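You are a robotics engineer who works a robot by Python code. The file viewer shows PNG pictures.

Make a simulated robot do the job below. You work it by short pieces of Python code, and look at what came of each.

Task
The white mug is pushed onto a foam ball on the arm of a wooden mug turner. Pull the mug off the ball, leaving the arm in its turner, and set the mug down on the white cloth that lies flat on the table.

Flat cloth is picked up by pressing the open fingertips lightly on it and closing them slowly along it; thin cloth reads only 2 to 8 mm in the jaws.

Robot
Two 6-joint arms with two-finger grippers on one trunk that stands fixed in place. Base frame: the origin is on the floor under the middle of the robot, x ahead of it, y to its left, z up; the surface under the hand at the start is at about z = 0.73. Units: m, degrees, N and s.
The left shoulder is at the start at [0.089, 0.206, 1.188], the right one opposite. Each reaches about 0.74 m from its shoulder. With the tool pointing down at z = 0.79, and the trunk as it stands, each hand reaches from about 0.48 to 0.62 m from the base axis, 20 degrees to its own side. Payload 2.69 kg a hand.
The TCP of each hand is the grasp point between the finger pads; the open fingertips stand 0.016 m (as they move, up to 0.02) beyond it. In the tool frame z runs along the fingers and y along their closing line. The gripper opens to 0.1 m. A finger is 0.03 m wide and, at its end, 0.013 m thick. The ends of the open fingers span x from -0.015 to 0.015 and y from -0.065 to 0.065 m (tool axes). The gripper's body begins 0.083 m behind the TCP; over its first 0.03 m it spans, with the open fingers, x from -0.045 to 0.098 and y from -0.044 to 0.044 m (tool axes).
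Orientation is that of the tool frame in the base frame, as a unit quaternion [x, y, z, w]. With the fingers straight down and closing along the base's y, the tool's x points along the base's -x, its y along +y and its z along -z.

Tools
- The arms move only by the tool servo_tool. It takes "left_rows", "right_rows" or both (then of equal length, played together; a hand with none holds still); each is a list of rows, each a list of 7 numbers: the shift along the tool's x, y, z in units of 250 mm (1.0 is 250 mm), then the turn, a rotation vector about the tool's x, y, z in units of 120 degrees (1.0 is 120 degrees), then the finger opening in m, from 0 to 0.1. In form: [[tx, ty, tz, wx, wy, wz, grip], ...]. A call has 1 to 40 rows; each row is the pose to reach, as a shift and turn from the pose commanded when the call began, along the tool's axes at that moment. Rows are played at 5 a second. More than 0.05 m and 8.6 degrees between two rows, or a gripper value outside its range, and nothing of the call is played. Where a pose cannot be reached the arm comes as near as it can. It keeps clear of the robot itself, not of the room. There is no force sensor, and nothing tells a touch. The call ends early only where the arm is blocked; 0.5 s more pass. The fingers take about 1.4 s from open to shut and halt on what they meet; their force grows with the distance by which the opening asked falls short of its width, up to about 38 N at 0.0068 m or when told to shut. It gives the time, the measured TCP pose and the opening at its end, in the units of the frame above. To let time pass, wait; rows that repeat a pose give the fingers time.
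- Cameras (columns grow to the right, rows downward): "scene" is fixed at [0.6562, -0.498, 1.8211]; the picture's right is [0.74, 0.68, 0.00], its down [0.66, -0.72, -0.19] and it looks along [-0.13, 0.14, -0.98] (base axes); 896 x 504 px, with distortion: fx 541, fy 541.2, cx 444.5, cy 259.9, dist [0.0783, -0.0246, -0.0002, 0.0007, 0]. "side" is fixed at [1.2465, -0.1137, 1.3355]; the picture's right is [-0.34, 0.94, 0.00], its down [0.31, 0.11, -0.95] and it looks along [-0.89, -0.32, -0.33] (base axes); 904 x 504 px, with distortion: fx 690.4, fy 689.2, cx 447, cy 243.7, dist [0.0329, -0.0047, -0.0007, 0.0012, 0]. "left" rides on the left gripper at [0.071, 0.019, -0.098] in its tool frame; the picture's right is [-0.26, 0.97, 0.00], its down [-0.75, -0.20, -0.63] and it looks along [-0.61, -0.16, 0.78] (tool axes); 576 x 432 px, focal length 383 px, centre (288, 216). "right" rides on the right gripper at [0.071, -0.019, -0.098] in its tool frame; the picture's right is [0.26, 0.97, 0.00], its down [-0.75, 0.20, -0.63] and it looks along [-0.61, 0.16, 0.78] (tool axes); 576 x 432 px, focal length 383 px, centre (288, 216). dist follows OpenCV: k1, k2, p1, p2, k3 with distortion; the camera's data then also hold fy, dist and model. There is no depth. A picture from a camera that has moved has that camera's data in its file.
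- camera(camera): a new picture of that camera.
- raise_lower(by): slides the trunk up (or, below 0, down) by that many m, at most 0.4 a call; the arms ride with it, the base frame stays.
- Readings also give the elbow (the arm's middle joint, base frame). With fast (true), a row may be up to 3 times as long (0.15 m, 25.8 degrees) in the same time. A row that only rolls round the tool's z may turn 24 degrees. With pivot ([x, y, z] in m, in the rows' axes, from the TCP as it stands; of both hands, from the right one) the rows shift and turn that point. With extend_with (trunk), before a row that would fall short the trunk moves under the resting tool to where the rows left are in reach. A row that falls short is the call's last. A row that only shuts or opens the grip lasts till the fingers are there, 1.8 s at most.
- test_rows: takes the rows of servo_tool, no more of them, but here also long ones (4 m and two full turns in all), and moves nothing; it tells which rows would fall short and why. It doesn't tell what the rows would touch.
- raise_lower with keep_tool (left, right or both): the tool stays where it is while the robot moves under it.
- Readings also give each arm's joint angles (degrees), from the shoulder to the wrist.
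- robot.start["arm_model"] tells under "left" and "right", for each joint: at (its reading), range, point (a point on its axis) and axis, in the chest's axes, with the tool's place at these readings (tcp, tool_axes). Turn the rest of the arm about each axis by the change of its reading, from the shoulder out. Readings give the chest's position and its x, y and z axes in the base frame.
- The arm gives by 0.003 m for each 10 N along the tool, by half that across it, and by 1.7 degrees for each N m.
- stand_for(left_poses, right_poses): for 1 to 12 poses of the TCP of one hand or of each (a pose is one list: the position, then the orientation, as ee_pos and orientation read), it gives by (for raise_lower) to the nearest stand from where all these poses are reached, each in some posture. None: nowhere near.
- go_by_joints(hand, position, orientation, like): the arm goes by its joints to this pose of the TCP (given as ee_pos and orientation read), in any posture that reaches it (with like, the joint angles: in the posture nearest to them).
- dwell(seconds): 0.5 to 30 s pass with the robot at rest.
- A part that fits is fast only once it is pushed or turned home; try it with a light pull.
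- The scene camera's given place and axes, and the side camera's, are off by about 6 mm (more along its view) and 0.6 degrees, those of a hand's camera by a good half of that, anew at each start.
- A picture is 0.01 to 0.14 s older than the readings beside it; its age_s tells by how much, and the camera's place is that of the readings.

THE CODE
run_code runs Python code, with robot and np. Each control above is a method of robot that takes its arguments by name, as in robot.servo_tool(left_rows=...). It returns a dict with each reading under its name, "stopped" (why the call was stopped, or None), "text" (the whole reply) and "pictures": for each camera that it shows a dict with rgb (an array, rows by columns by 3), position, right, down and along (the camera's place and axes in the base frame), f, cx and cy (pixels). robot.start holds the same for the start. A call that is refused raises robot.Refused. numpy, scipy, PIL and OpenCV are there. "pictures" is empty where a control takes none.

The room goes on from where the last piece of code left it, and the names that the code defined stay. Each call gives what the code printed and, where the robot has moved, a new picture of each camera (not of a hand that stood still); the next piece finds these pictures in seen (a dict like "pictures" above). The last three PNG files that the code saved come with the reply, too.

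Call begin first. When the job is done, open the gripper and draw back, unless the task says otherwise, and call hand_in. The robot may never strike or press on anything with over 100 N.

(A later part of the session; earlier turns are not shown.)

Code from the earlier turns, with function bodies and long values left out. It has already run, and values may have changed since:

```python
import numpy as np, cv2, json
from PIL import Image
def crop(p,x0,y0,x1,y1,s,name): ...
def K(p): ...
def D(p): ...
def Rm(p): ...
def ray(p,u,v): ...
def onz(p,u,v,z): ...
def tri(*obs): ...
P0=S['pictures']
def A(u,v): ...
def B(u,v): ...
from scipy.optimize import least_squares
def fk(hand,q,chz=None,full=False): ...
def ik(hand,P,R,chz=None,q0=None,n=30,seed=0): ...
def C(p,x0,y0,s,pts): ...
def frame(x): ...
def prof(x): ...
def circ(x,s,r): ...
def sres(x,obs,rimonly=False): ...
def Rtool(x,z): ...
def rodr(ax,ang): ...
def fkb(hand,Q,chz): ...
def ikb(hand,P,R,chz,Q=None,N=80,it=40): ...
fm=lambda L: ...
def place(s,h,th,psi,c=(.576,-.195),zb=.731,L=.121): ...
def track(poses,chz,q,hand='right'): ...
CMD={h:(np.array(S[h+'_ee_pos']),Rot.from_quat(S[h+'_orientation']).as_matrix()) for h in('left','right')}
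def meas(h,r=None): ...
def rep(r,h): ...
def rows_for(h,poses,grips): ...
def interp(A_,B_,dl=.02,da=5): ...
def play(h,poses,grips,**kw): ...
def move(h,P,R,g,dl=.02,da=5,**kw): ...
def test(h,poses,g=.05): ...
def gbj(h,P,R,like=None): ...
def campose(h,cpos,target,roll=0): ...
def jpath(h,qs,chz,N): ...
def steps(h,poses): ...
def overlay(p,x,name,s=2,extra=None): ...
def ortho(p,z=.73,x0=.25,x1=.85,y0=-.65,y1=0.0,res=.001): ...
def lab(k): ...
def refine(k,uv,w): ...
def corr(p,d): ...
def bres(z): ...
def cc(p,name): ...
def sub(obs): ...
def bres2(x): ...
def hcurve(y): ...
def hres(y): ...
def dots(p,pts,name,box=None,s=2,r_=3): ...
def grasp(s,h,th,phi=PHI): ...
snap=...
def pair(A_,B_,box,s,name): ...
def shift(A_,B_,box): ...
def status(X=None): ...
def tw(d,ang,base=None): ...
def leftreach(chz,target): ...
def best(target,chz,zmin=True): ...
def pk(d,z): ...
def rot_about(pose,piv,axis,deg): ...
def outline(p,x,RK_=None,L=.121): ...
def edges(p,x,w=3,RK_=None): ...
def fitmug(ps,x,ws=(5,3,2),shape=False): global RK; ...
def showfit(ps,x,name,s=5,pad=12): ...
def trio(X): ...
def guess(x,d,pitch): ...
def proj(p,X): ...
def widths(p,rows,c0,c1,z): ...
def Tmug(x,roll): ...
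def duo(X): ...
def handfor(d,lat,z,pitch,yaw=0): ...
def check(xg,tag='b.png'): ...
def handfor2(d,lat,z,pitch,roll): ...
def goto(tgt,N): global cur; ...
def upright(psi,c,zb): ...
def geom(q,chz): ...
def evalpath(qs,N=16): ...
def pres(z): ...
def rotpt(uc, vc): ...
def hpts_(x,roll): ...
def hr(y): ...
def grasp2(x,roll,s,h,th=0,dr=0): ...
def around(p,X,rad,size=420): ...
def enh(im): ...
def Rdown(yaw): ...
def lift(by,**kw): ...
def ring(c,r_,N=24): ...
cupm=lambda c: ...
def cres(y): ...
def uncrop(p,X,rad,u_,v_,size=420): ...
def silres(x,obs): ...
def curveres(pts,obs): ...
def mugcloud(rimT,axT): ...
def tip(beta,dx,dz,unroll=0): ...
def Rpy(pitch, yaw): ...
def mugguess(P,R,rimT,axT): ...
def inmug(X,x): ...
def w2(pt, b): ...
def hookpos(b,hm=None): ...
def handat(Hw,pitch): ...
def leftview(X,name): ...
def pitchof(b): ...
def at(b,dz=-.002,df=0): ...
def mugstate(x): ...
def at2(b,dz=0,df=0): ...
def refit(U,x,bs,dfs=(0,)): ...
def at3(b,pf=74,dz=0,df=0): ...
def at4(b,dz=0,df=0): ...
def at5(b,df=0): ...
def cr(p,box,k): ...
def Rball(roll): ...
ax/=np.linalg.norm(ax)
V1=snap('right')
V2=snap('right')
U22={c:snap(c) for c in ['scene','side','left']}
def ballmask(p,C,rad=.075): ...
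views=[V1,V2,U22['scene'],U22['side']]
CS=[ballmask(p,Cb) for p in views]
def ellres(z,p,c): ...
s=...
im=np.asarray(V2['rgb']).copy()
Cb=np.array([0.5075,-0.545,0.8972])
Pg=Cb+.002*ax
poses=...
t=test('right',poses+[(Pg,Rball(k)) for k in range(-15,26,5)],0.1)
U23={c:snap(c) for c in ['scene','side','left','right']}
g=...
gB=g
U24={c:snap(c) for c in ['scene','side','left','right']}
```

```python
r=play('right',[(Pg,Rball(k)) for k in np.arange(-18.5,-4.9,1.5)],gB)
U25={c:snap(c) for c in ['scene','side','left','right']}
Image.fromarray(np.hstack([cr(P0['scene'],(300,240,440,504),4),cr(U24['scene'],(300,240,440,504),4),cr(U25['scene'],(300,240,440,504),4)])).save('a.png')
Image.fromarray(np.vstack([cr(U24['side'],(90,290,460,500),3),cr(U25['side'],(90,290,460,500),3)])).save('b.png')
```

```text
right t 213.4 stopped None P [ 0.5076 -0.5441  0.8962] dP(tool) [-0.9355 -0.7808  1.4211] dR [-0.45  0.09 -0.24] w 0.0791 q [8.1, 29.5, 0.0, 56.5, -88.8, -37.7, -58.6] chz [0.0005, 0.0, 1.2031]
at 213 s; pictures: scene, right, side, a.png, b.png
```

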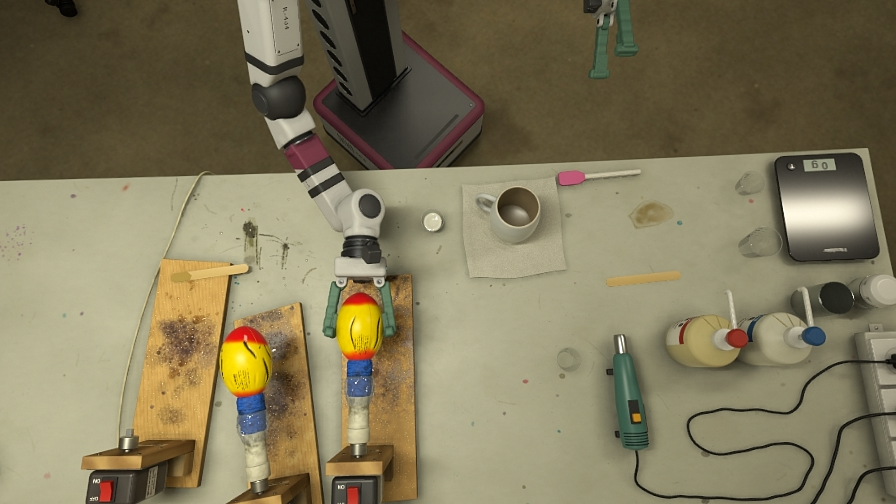

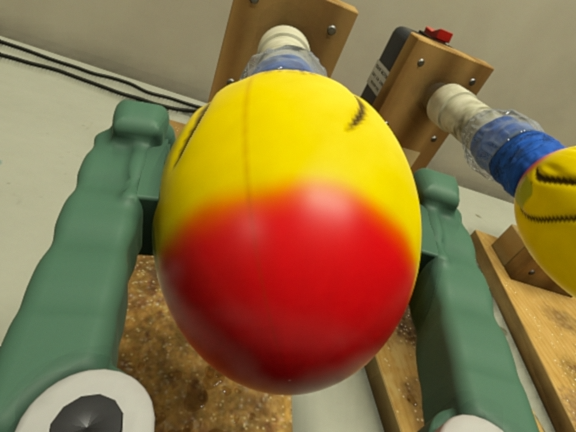

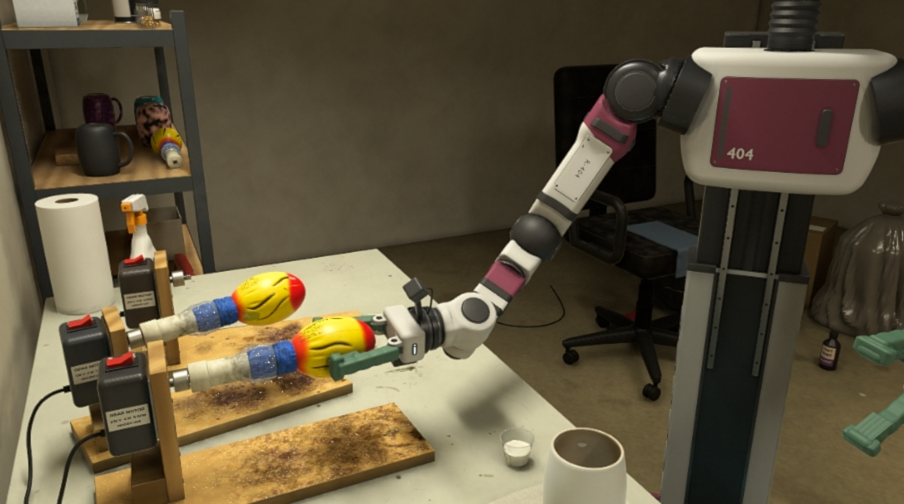

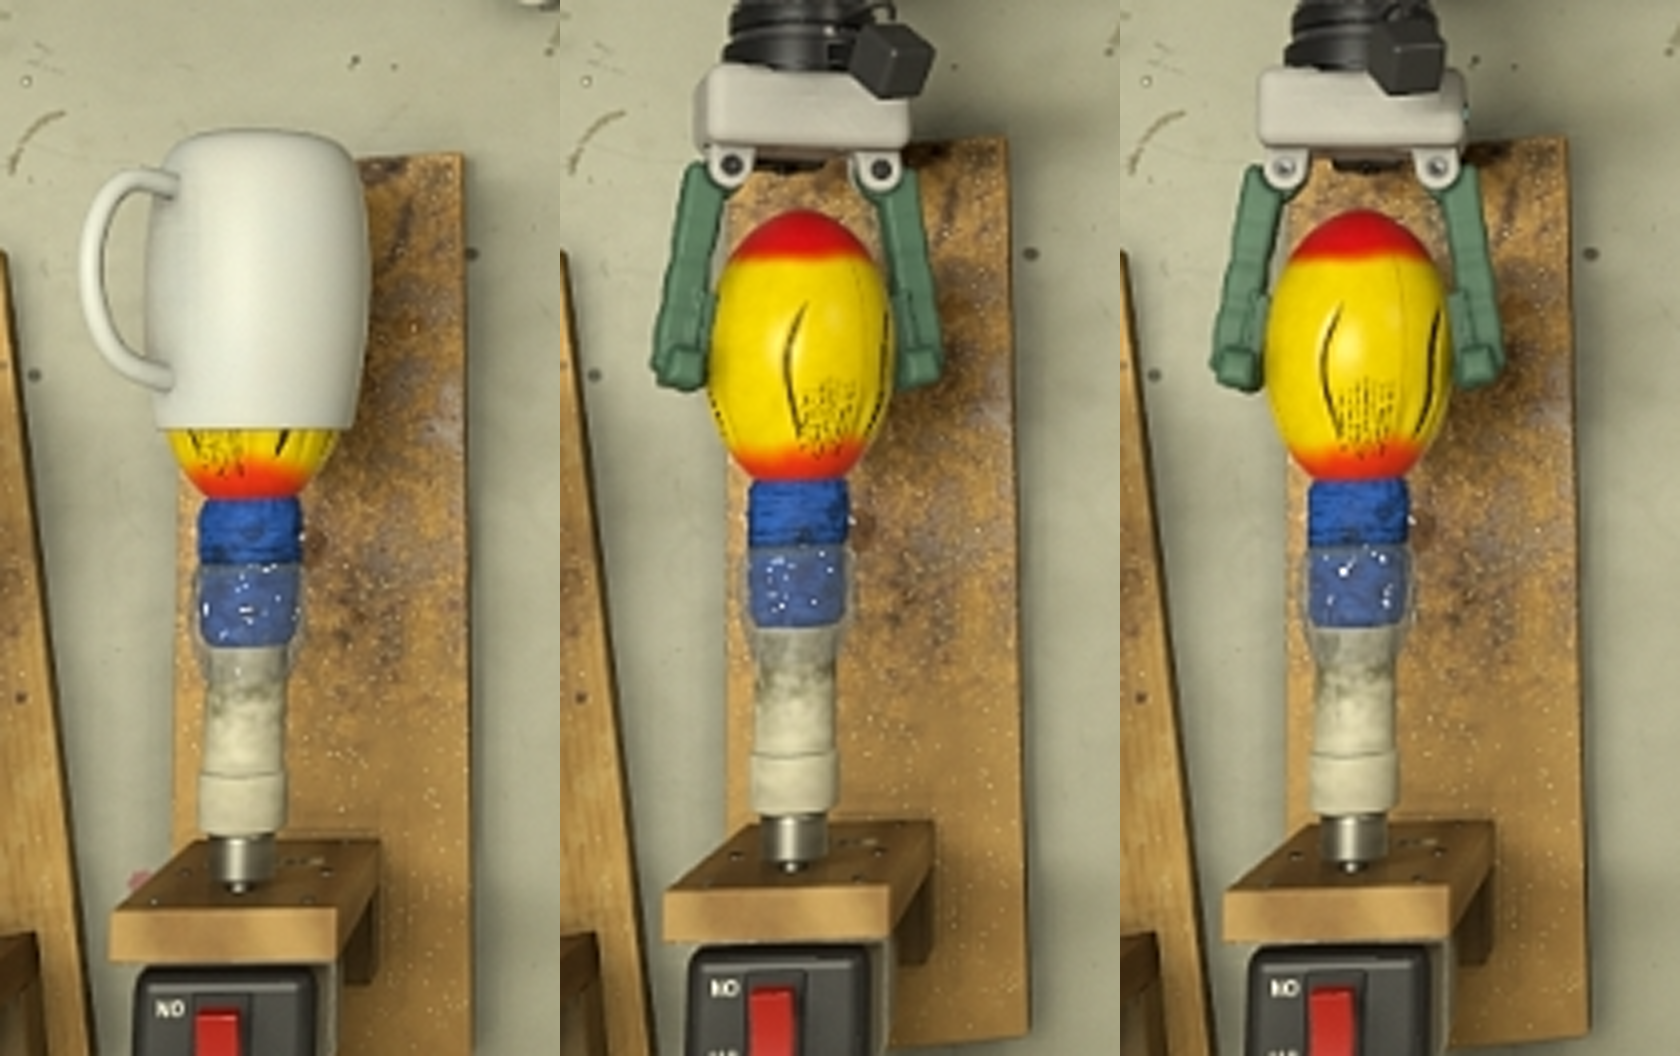

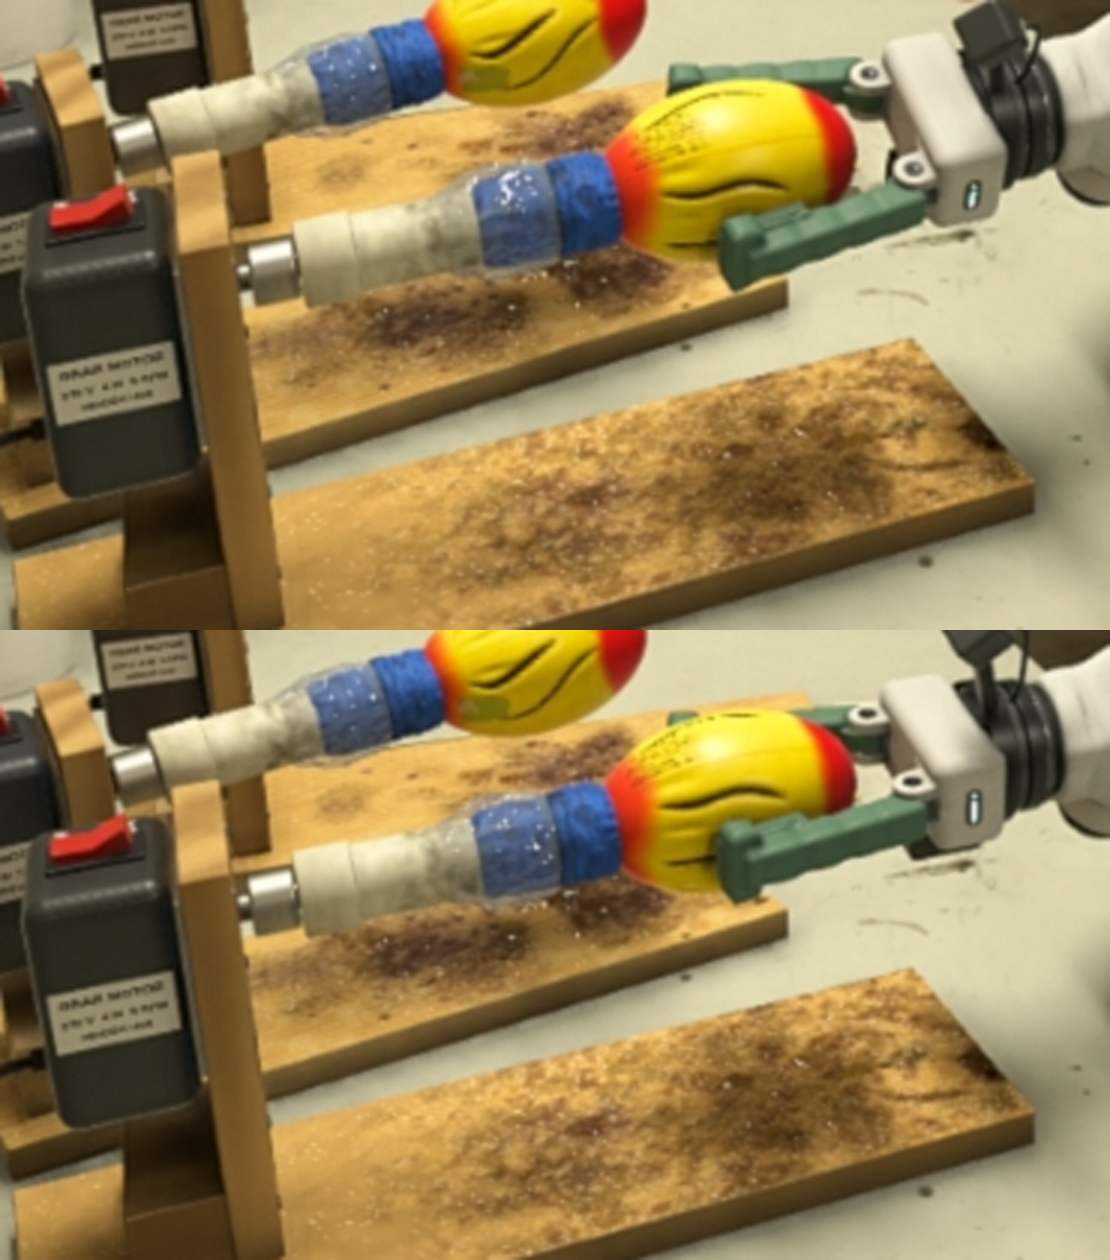

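```python
r=play('right',[(Pg,Rball(k)) for k in np.linspace(-3,23,14)],gB)
r=play('right',[CMD['right']]*5,[.082,.088,.094,.1,.1])
U26={c:snap(c) for c in ['scene','side','left','right']}
Image.fromarray(np.hstack([cr(P0['scene'],(300,240,440,504),4),cr(U26['scene'],(300,240,440,504),4)])).save('a.png')
Image.fromarray(np.vstack([cr(P0['side'],(90,290,460,500),3),cr(U26['side'],(90,290,460,500),3)])).save('b.png')
```

```text
right t 216.5 stopped None P [ 0.5053 -0.5434  0.8965] dP(tool) [-0.4589  0.7105 -0.6786] dR [-0.99 -0.19 -0.2 ] w 0.0791 q [8.4, 29.2, 0.0, 56.6, -87.3, -37.7, -32.2] chz [-0.0004, 0.0002, 1.2031]
right t 218.9 stopped None P [ 0.5068 -0.5444  0.8965] dP(tool) [-0.61    0.3545  1.0823] dR [-0.3   0.08 -0.12] w 0.0997 q [8.2, 29.6, 0.0, 56.4, -88.9, -37.3, -30.3] chz [0.0004, 0.0, 1.2031]
at 219 s; pictures: scene, right, side, a.png, b.png
```

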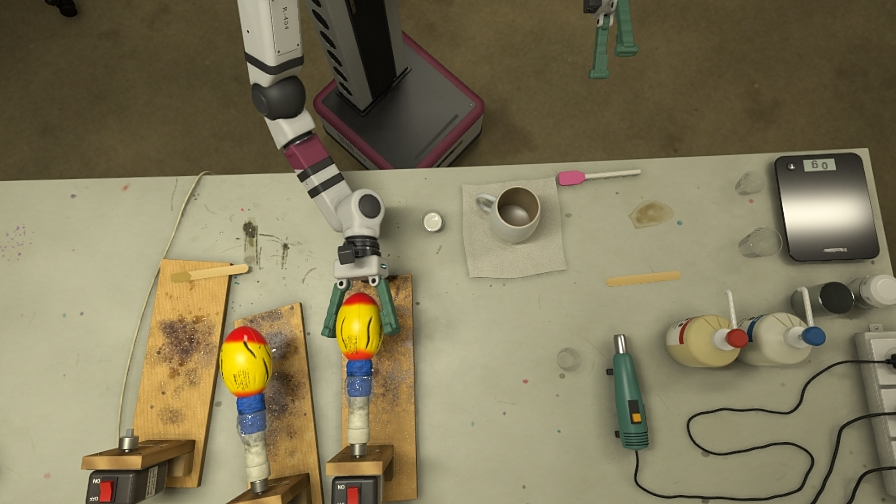

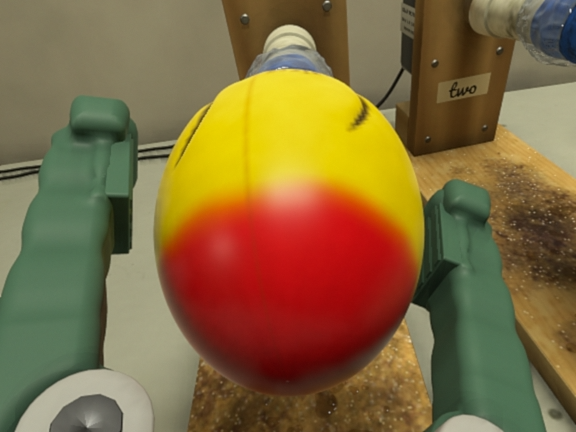

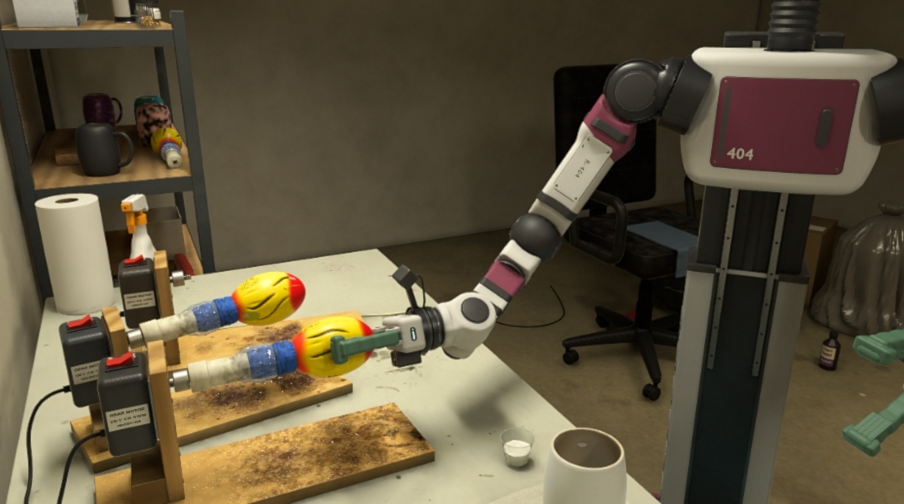

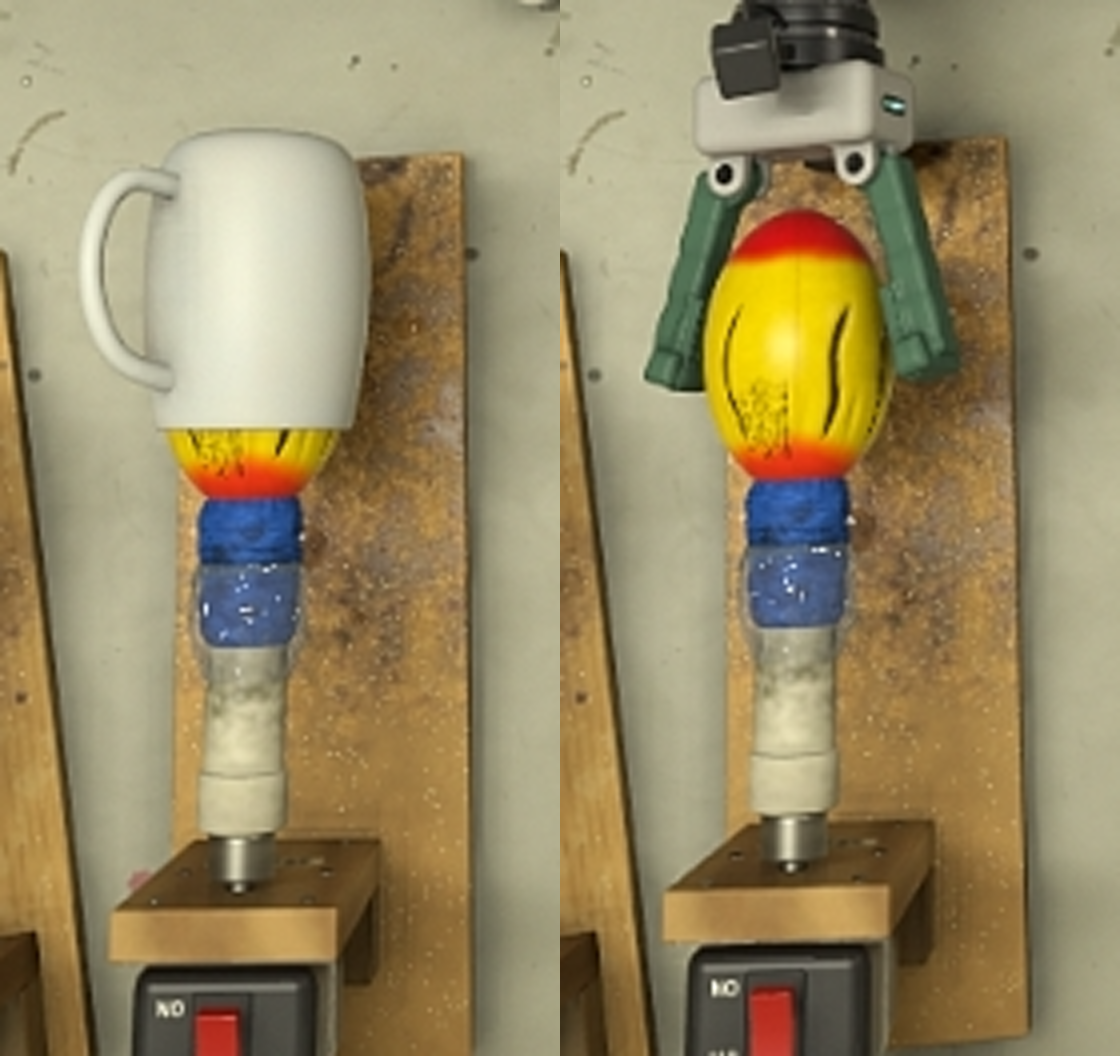

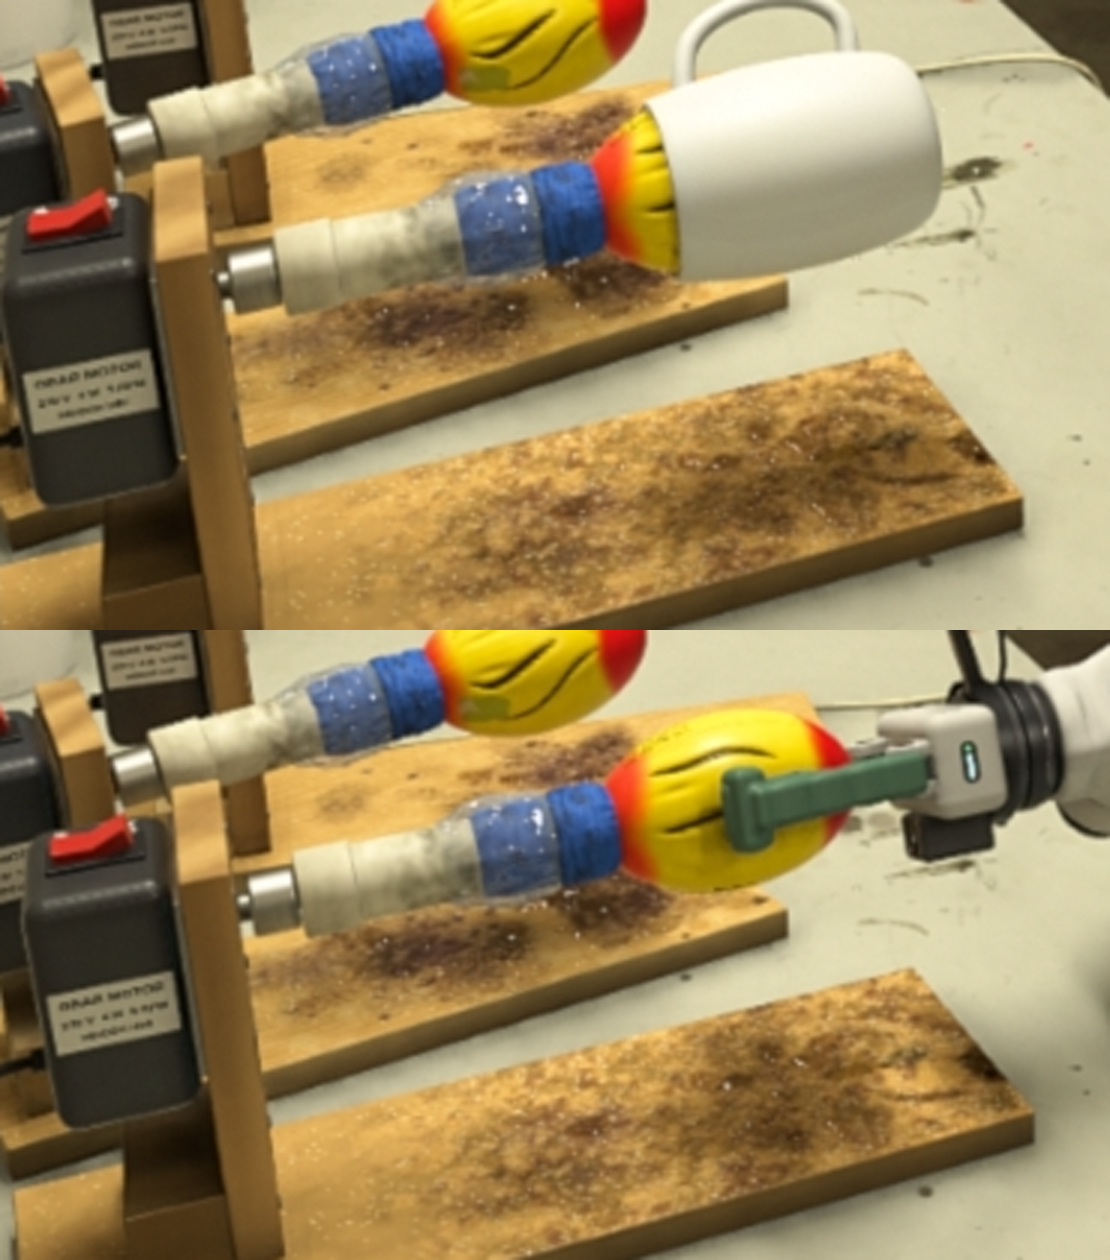

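```python
poses=interp(CMD['right'],(Cb+.15*ax,Rball(23)),.012,4)
t=test('right',poses,0.1); print(t)
if 'fall short' not in t:
    r=play('right',poses,0.1)
    r=lift(0.2)
    robot.dwell(seconds=3)
F={c:snap(c) for c in ['scene','side','left','right']}
Image.fromarray(np.vstack([cr(P0['scene'],(0,130,896,504),1.8),cr(F['scene'],(0,130,896,504),1.8)])).save('a.png')
Image.fromarray(np.hstack([cr(P0['scene'],(400,150,660,300),3),cr(F['scene'],(400,150,660,300),3)])).save('b.png')
xf,e,n=fitmug([F['scene'],F['side'],F['left']],np.r_[0.561,-0.19,0.857,np.radians(195),-np.radians(88)],ws=(6,4,2))
print(xf[:3],np.degrees(xf[3:]),e,n); showfit([F['scene'],F['side'],F['left']],xf,'fit.png')
for uv in [(462,184),(555,177),(566,270),(470,277)]: print(onz(F['scene'],*uv,.736))
```

```text
every row is in reach
right t 222.1 stopped None P [ 0.4032 -0.4379  0.8973] dP(tool) [0.4171 0.7268 0.5068] dR [ 0.01 -0.06 -0.14] w 0.0997 q [-13.4, 13.8, 0.0, 89.4, -90.2, -43.6, -47.4] chz [0.0004, 0.0, 1.2031]
right t 224.8 stopped None P [ 0.4026 -0.4379  1.0774] dP(tool) [-17.732    8.9001   0.0906] dR [-0.07 -0.07 -0.08] w 0.0997 q [-13.5, 13.7, 0.0, 90.2, -89.4, -43.6, -48.5] chz [0.0001, -0.0008, 1.3783]
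[ 0.558  -0.1932  0.8613] [319.2552 -89.1008] 0.682200266863256 104
[ 0.4286 -0.1952  0.736 ]
[ 0.5613 -0.0508  0.736 ]
[ 0.7077 -0.1856  0.736 ]
[ 0.575  -0.3297  0.736 ]
at 228 s; pictures: scene, right, left, side, a.png, b.png, fit.png
```

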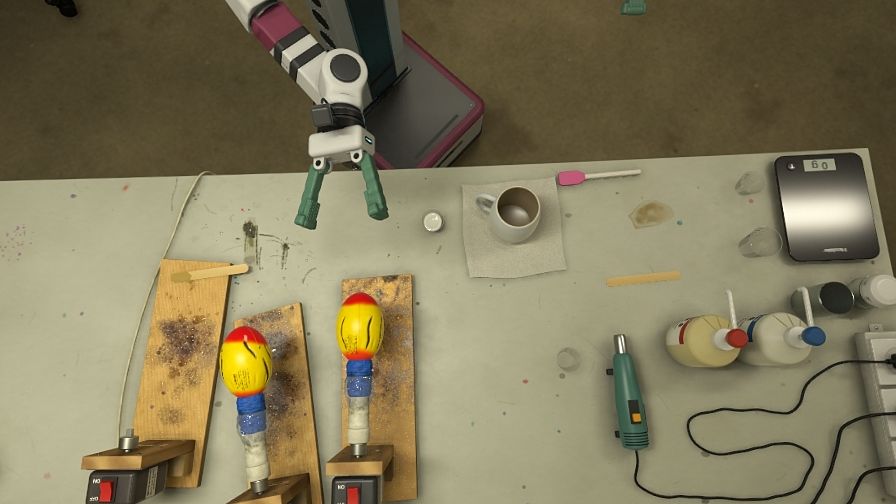

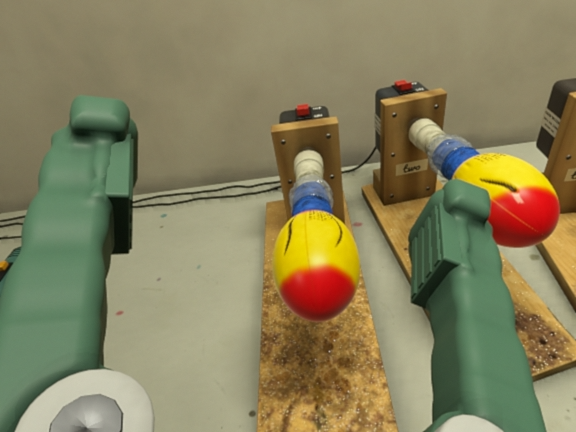

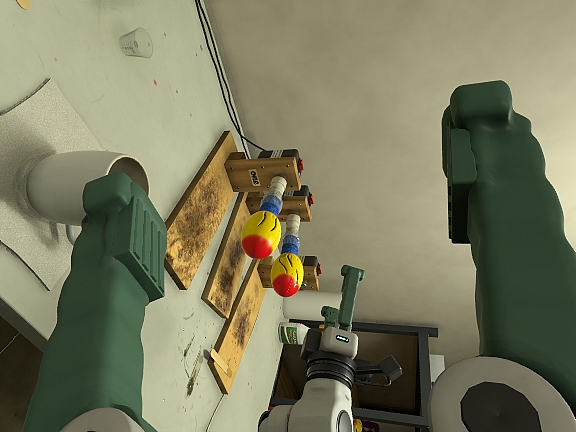

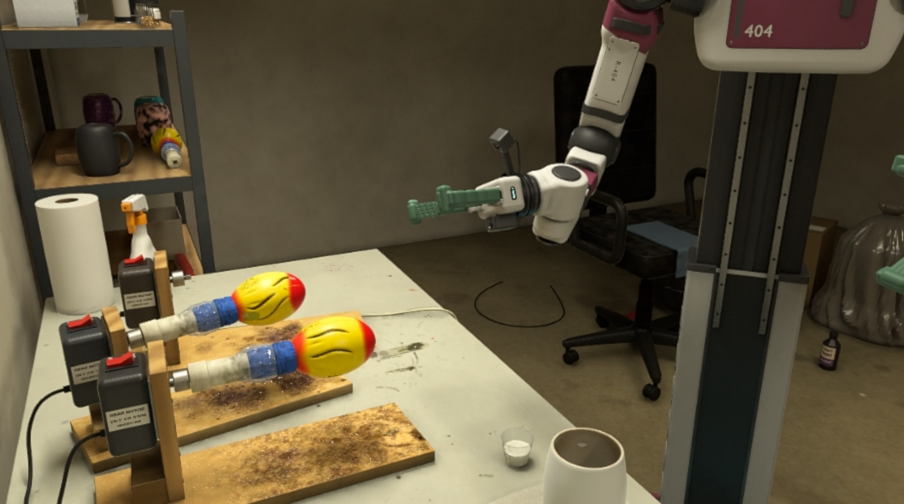

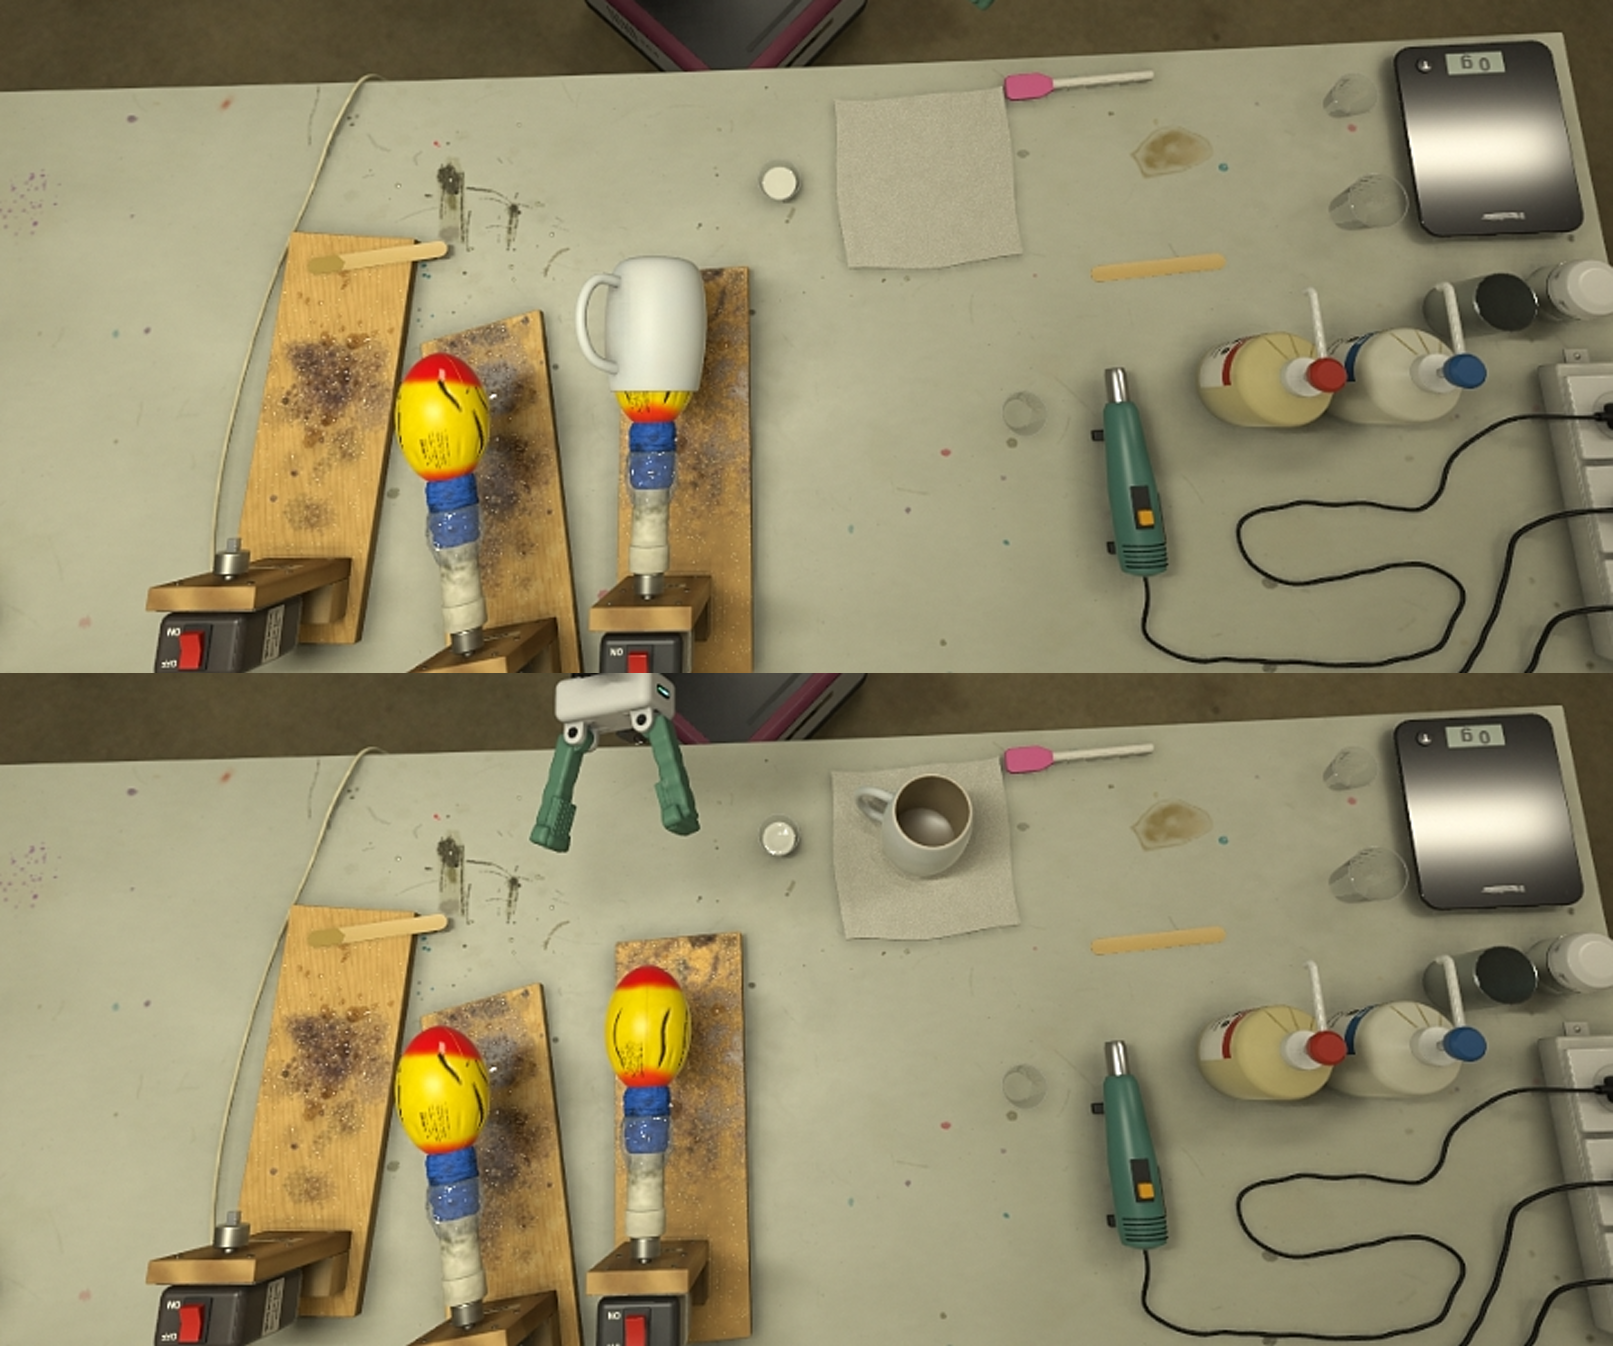

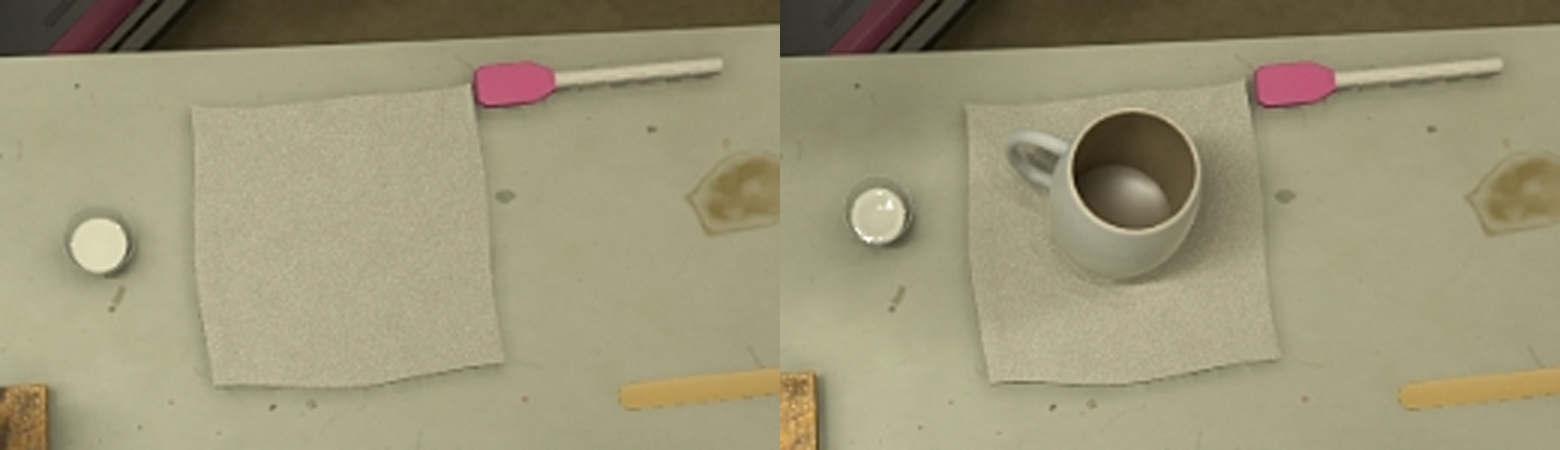

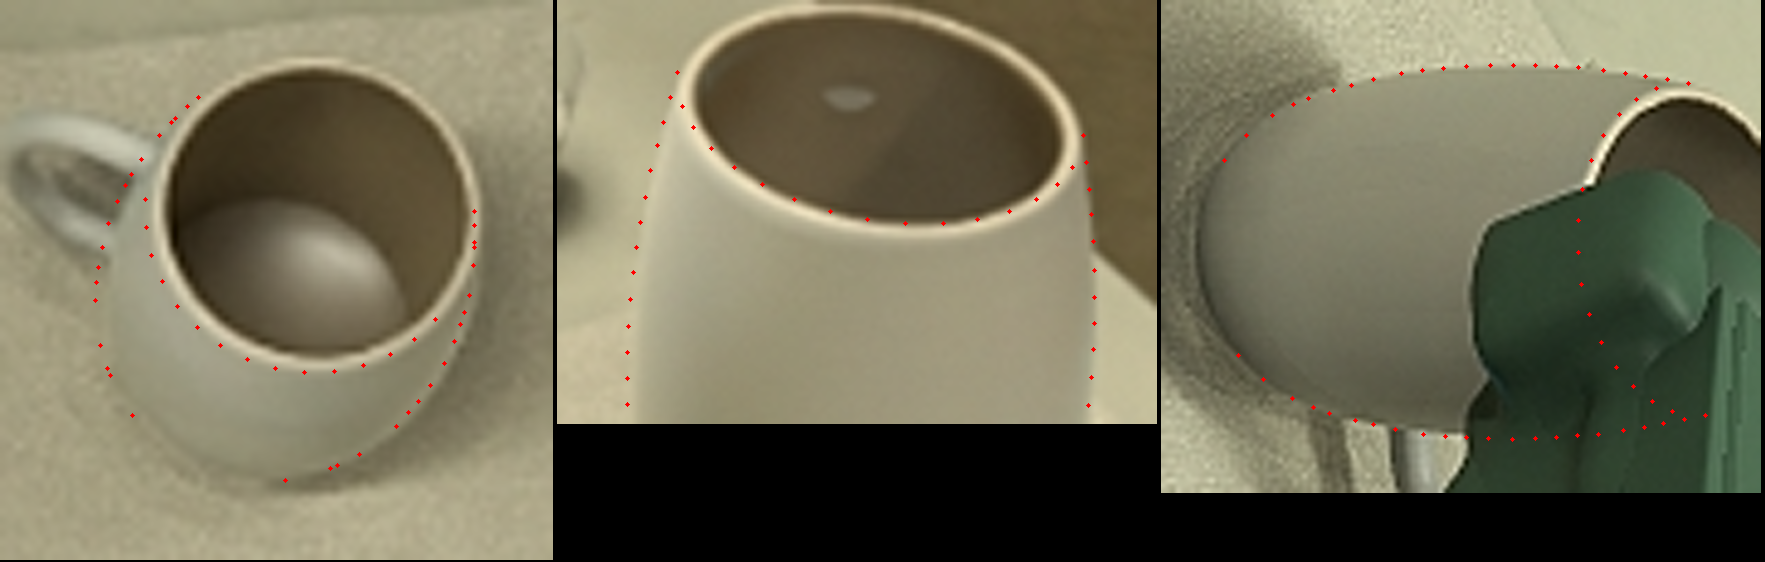

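Request:
hand_in()

```text
Handed in.
```

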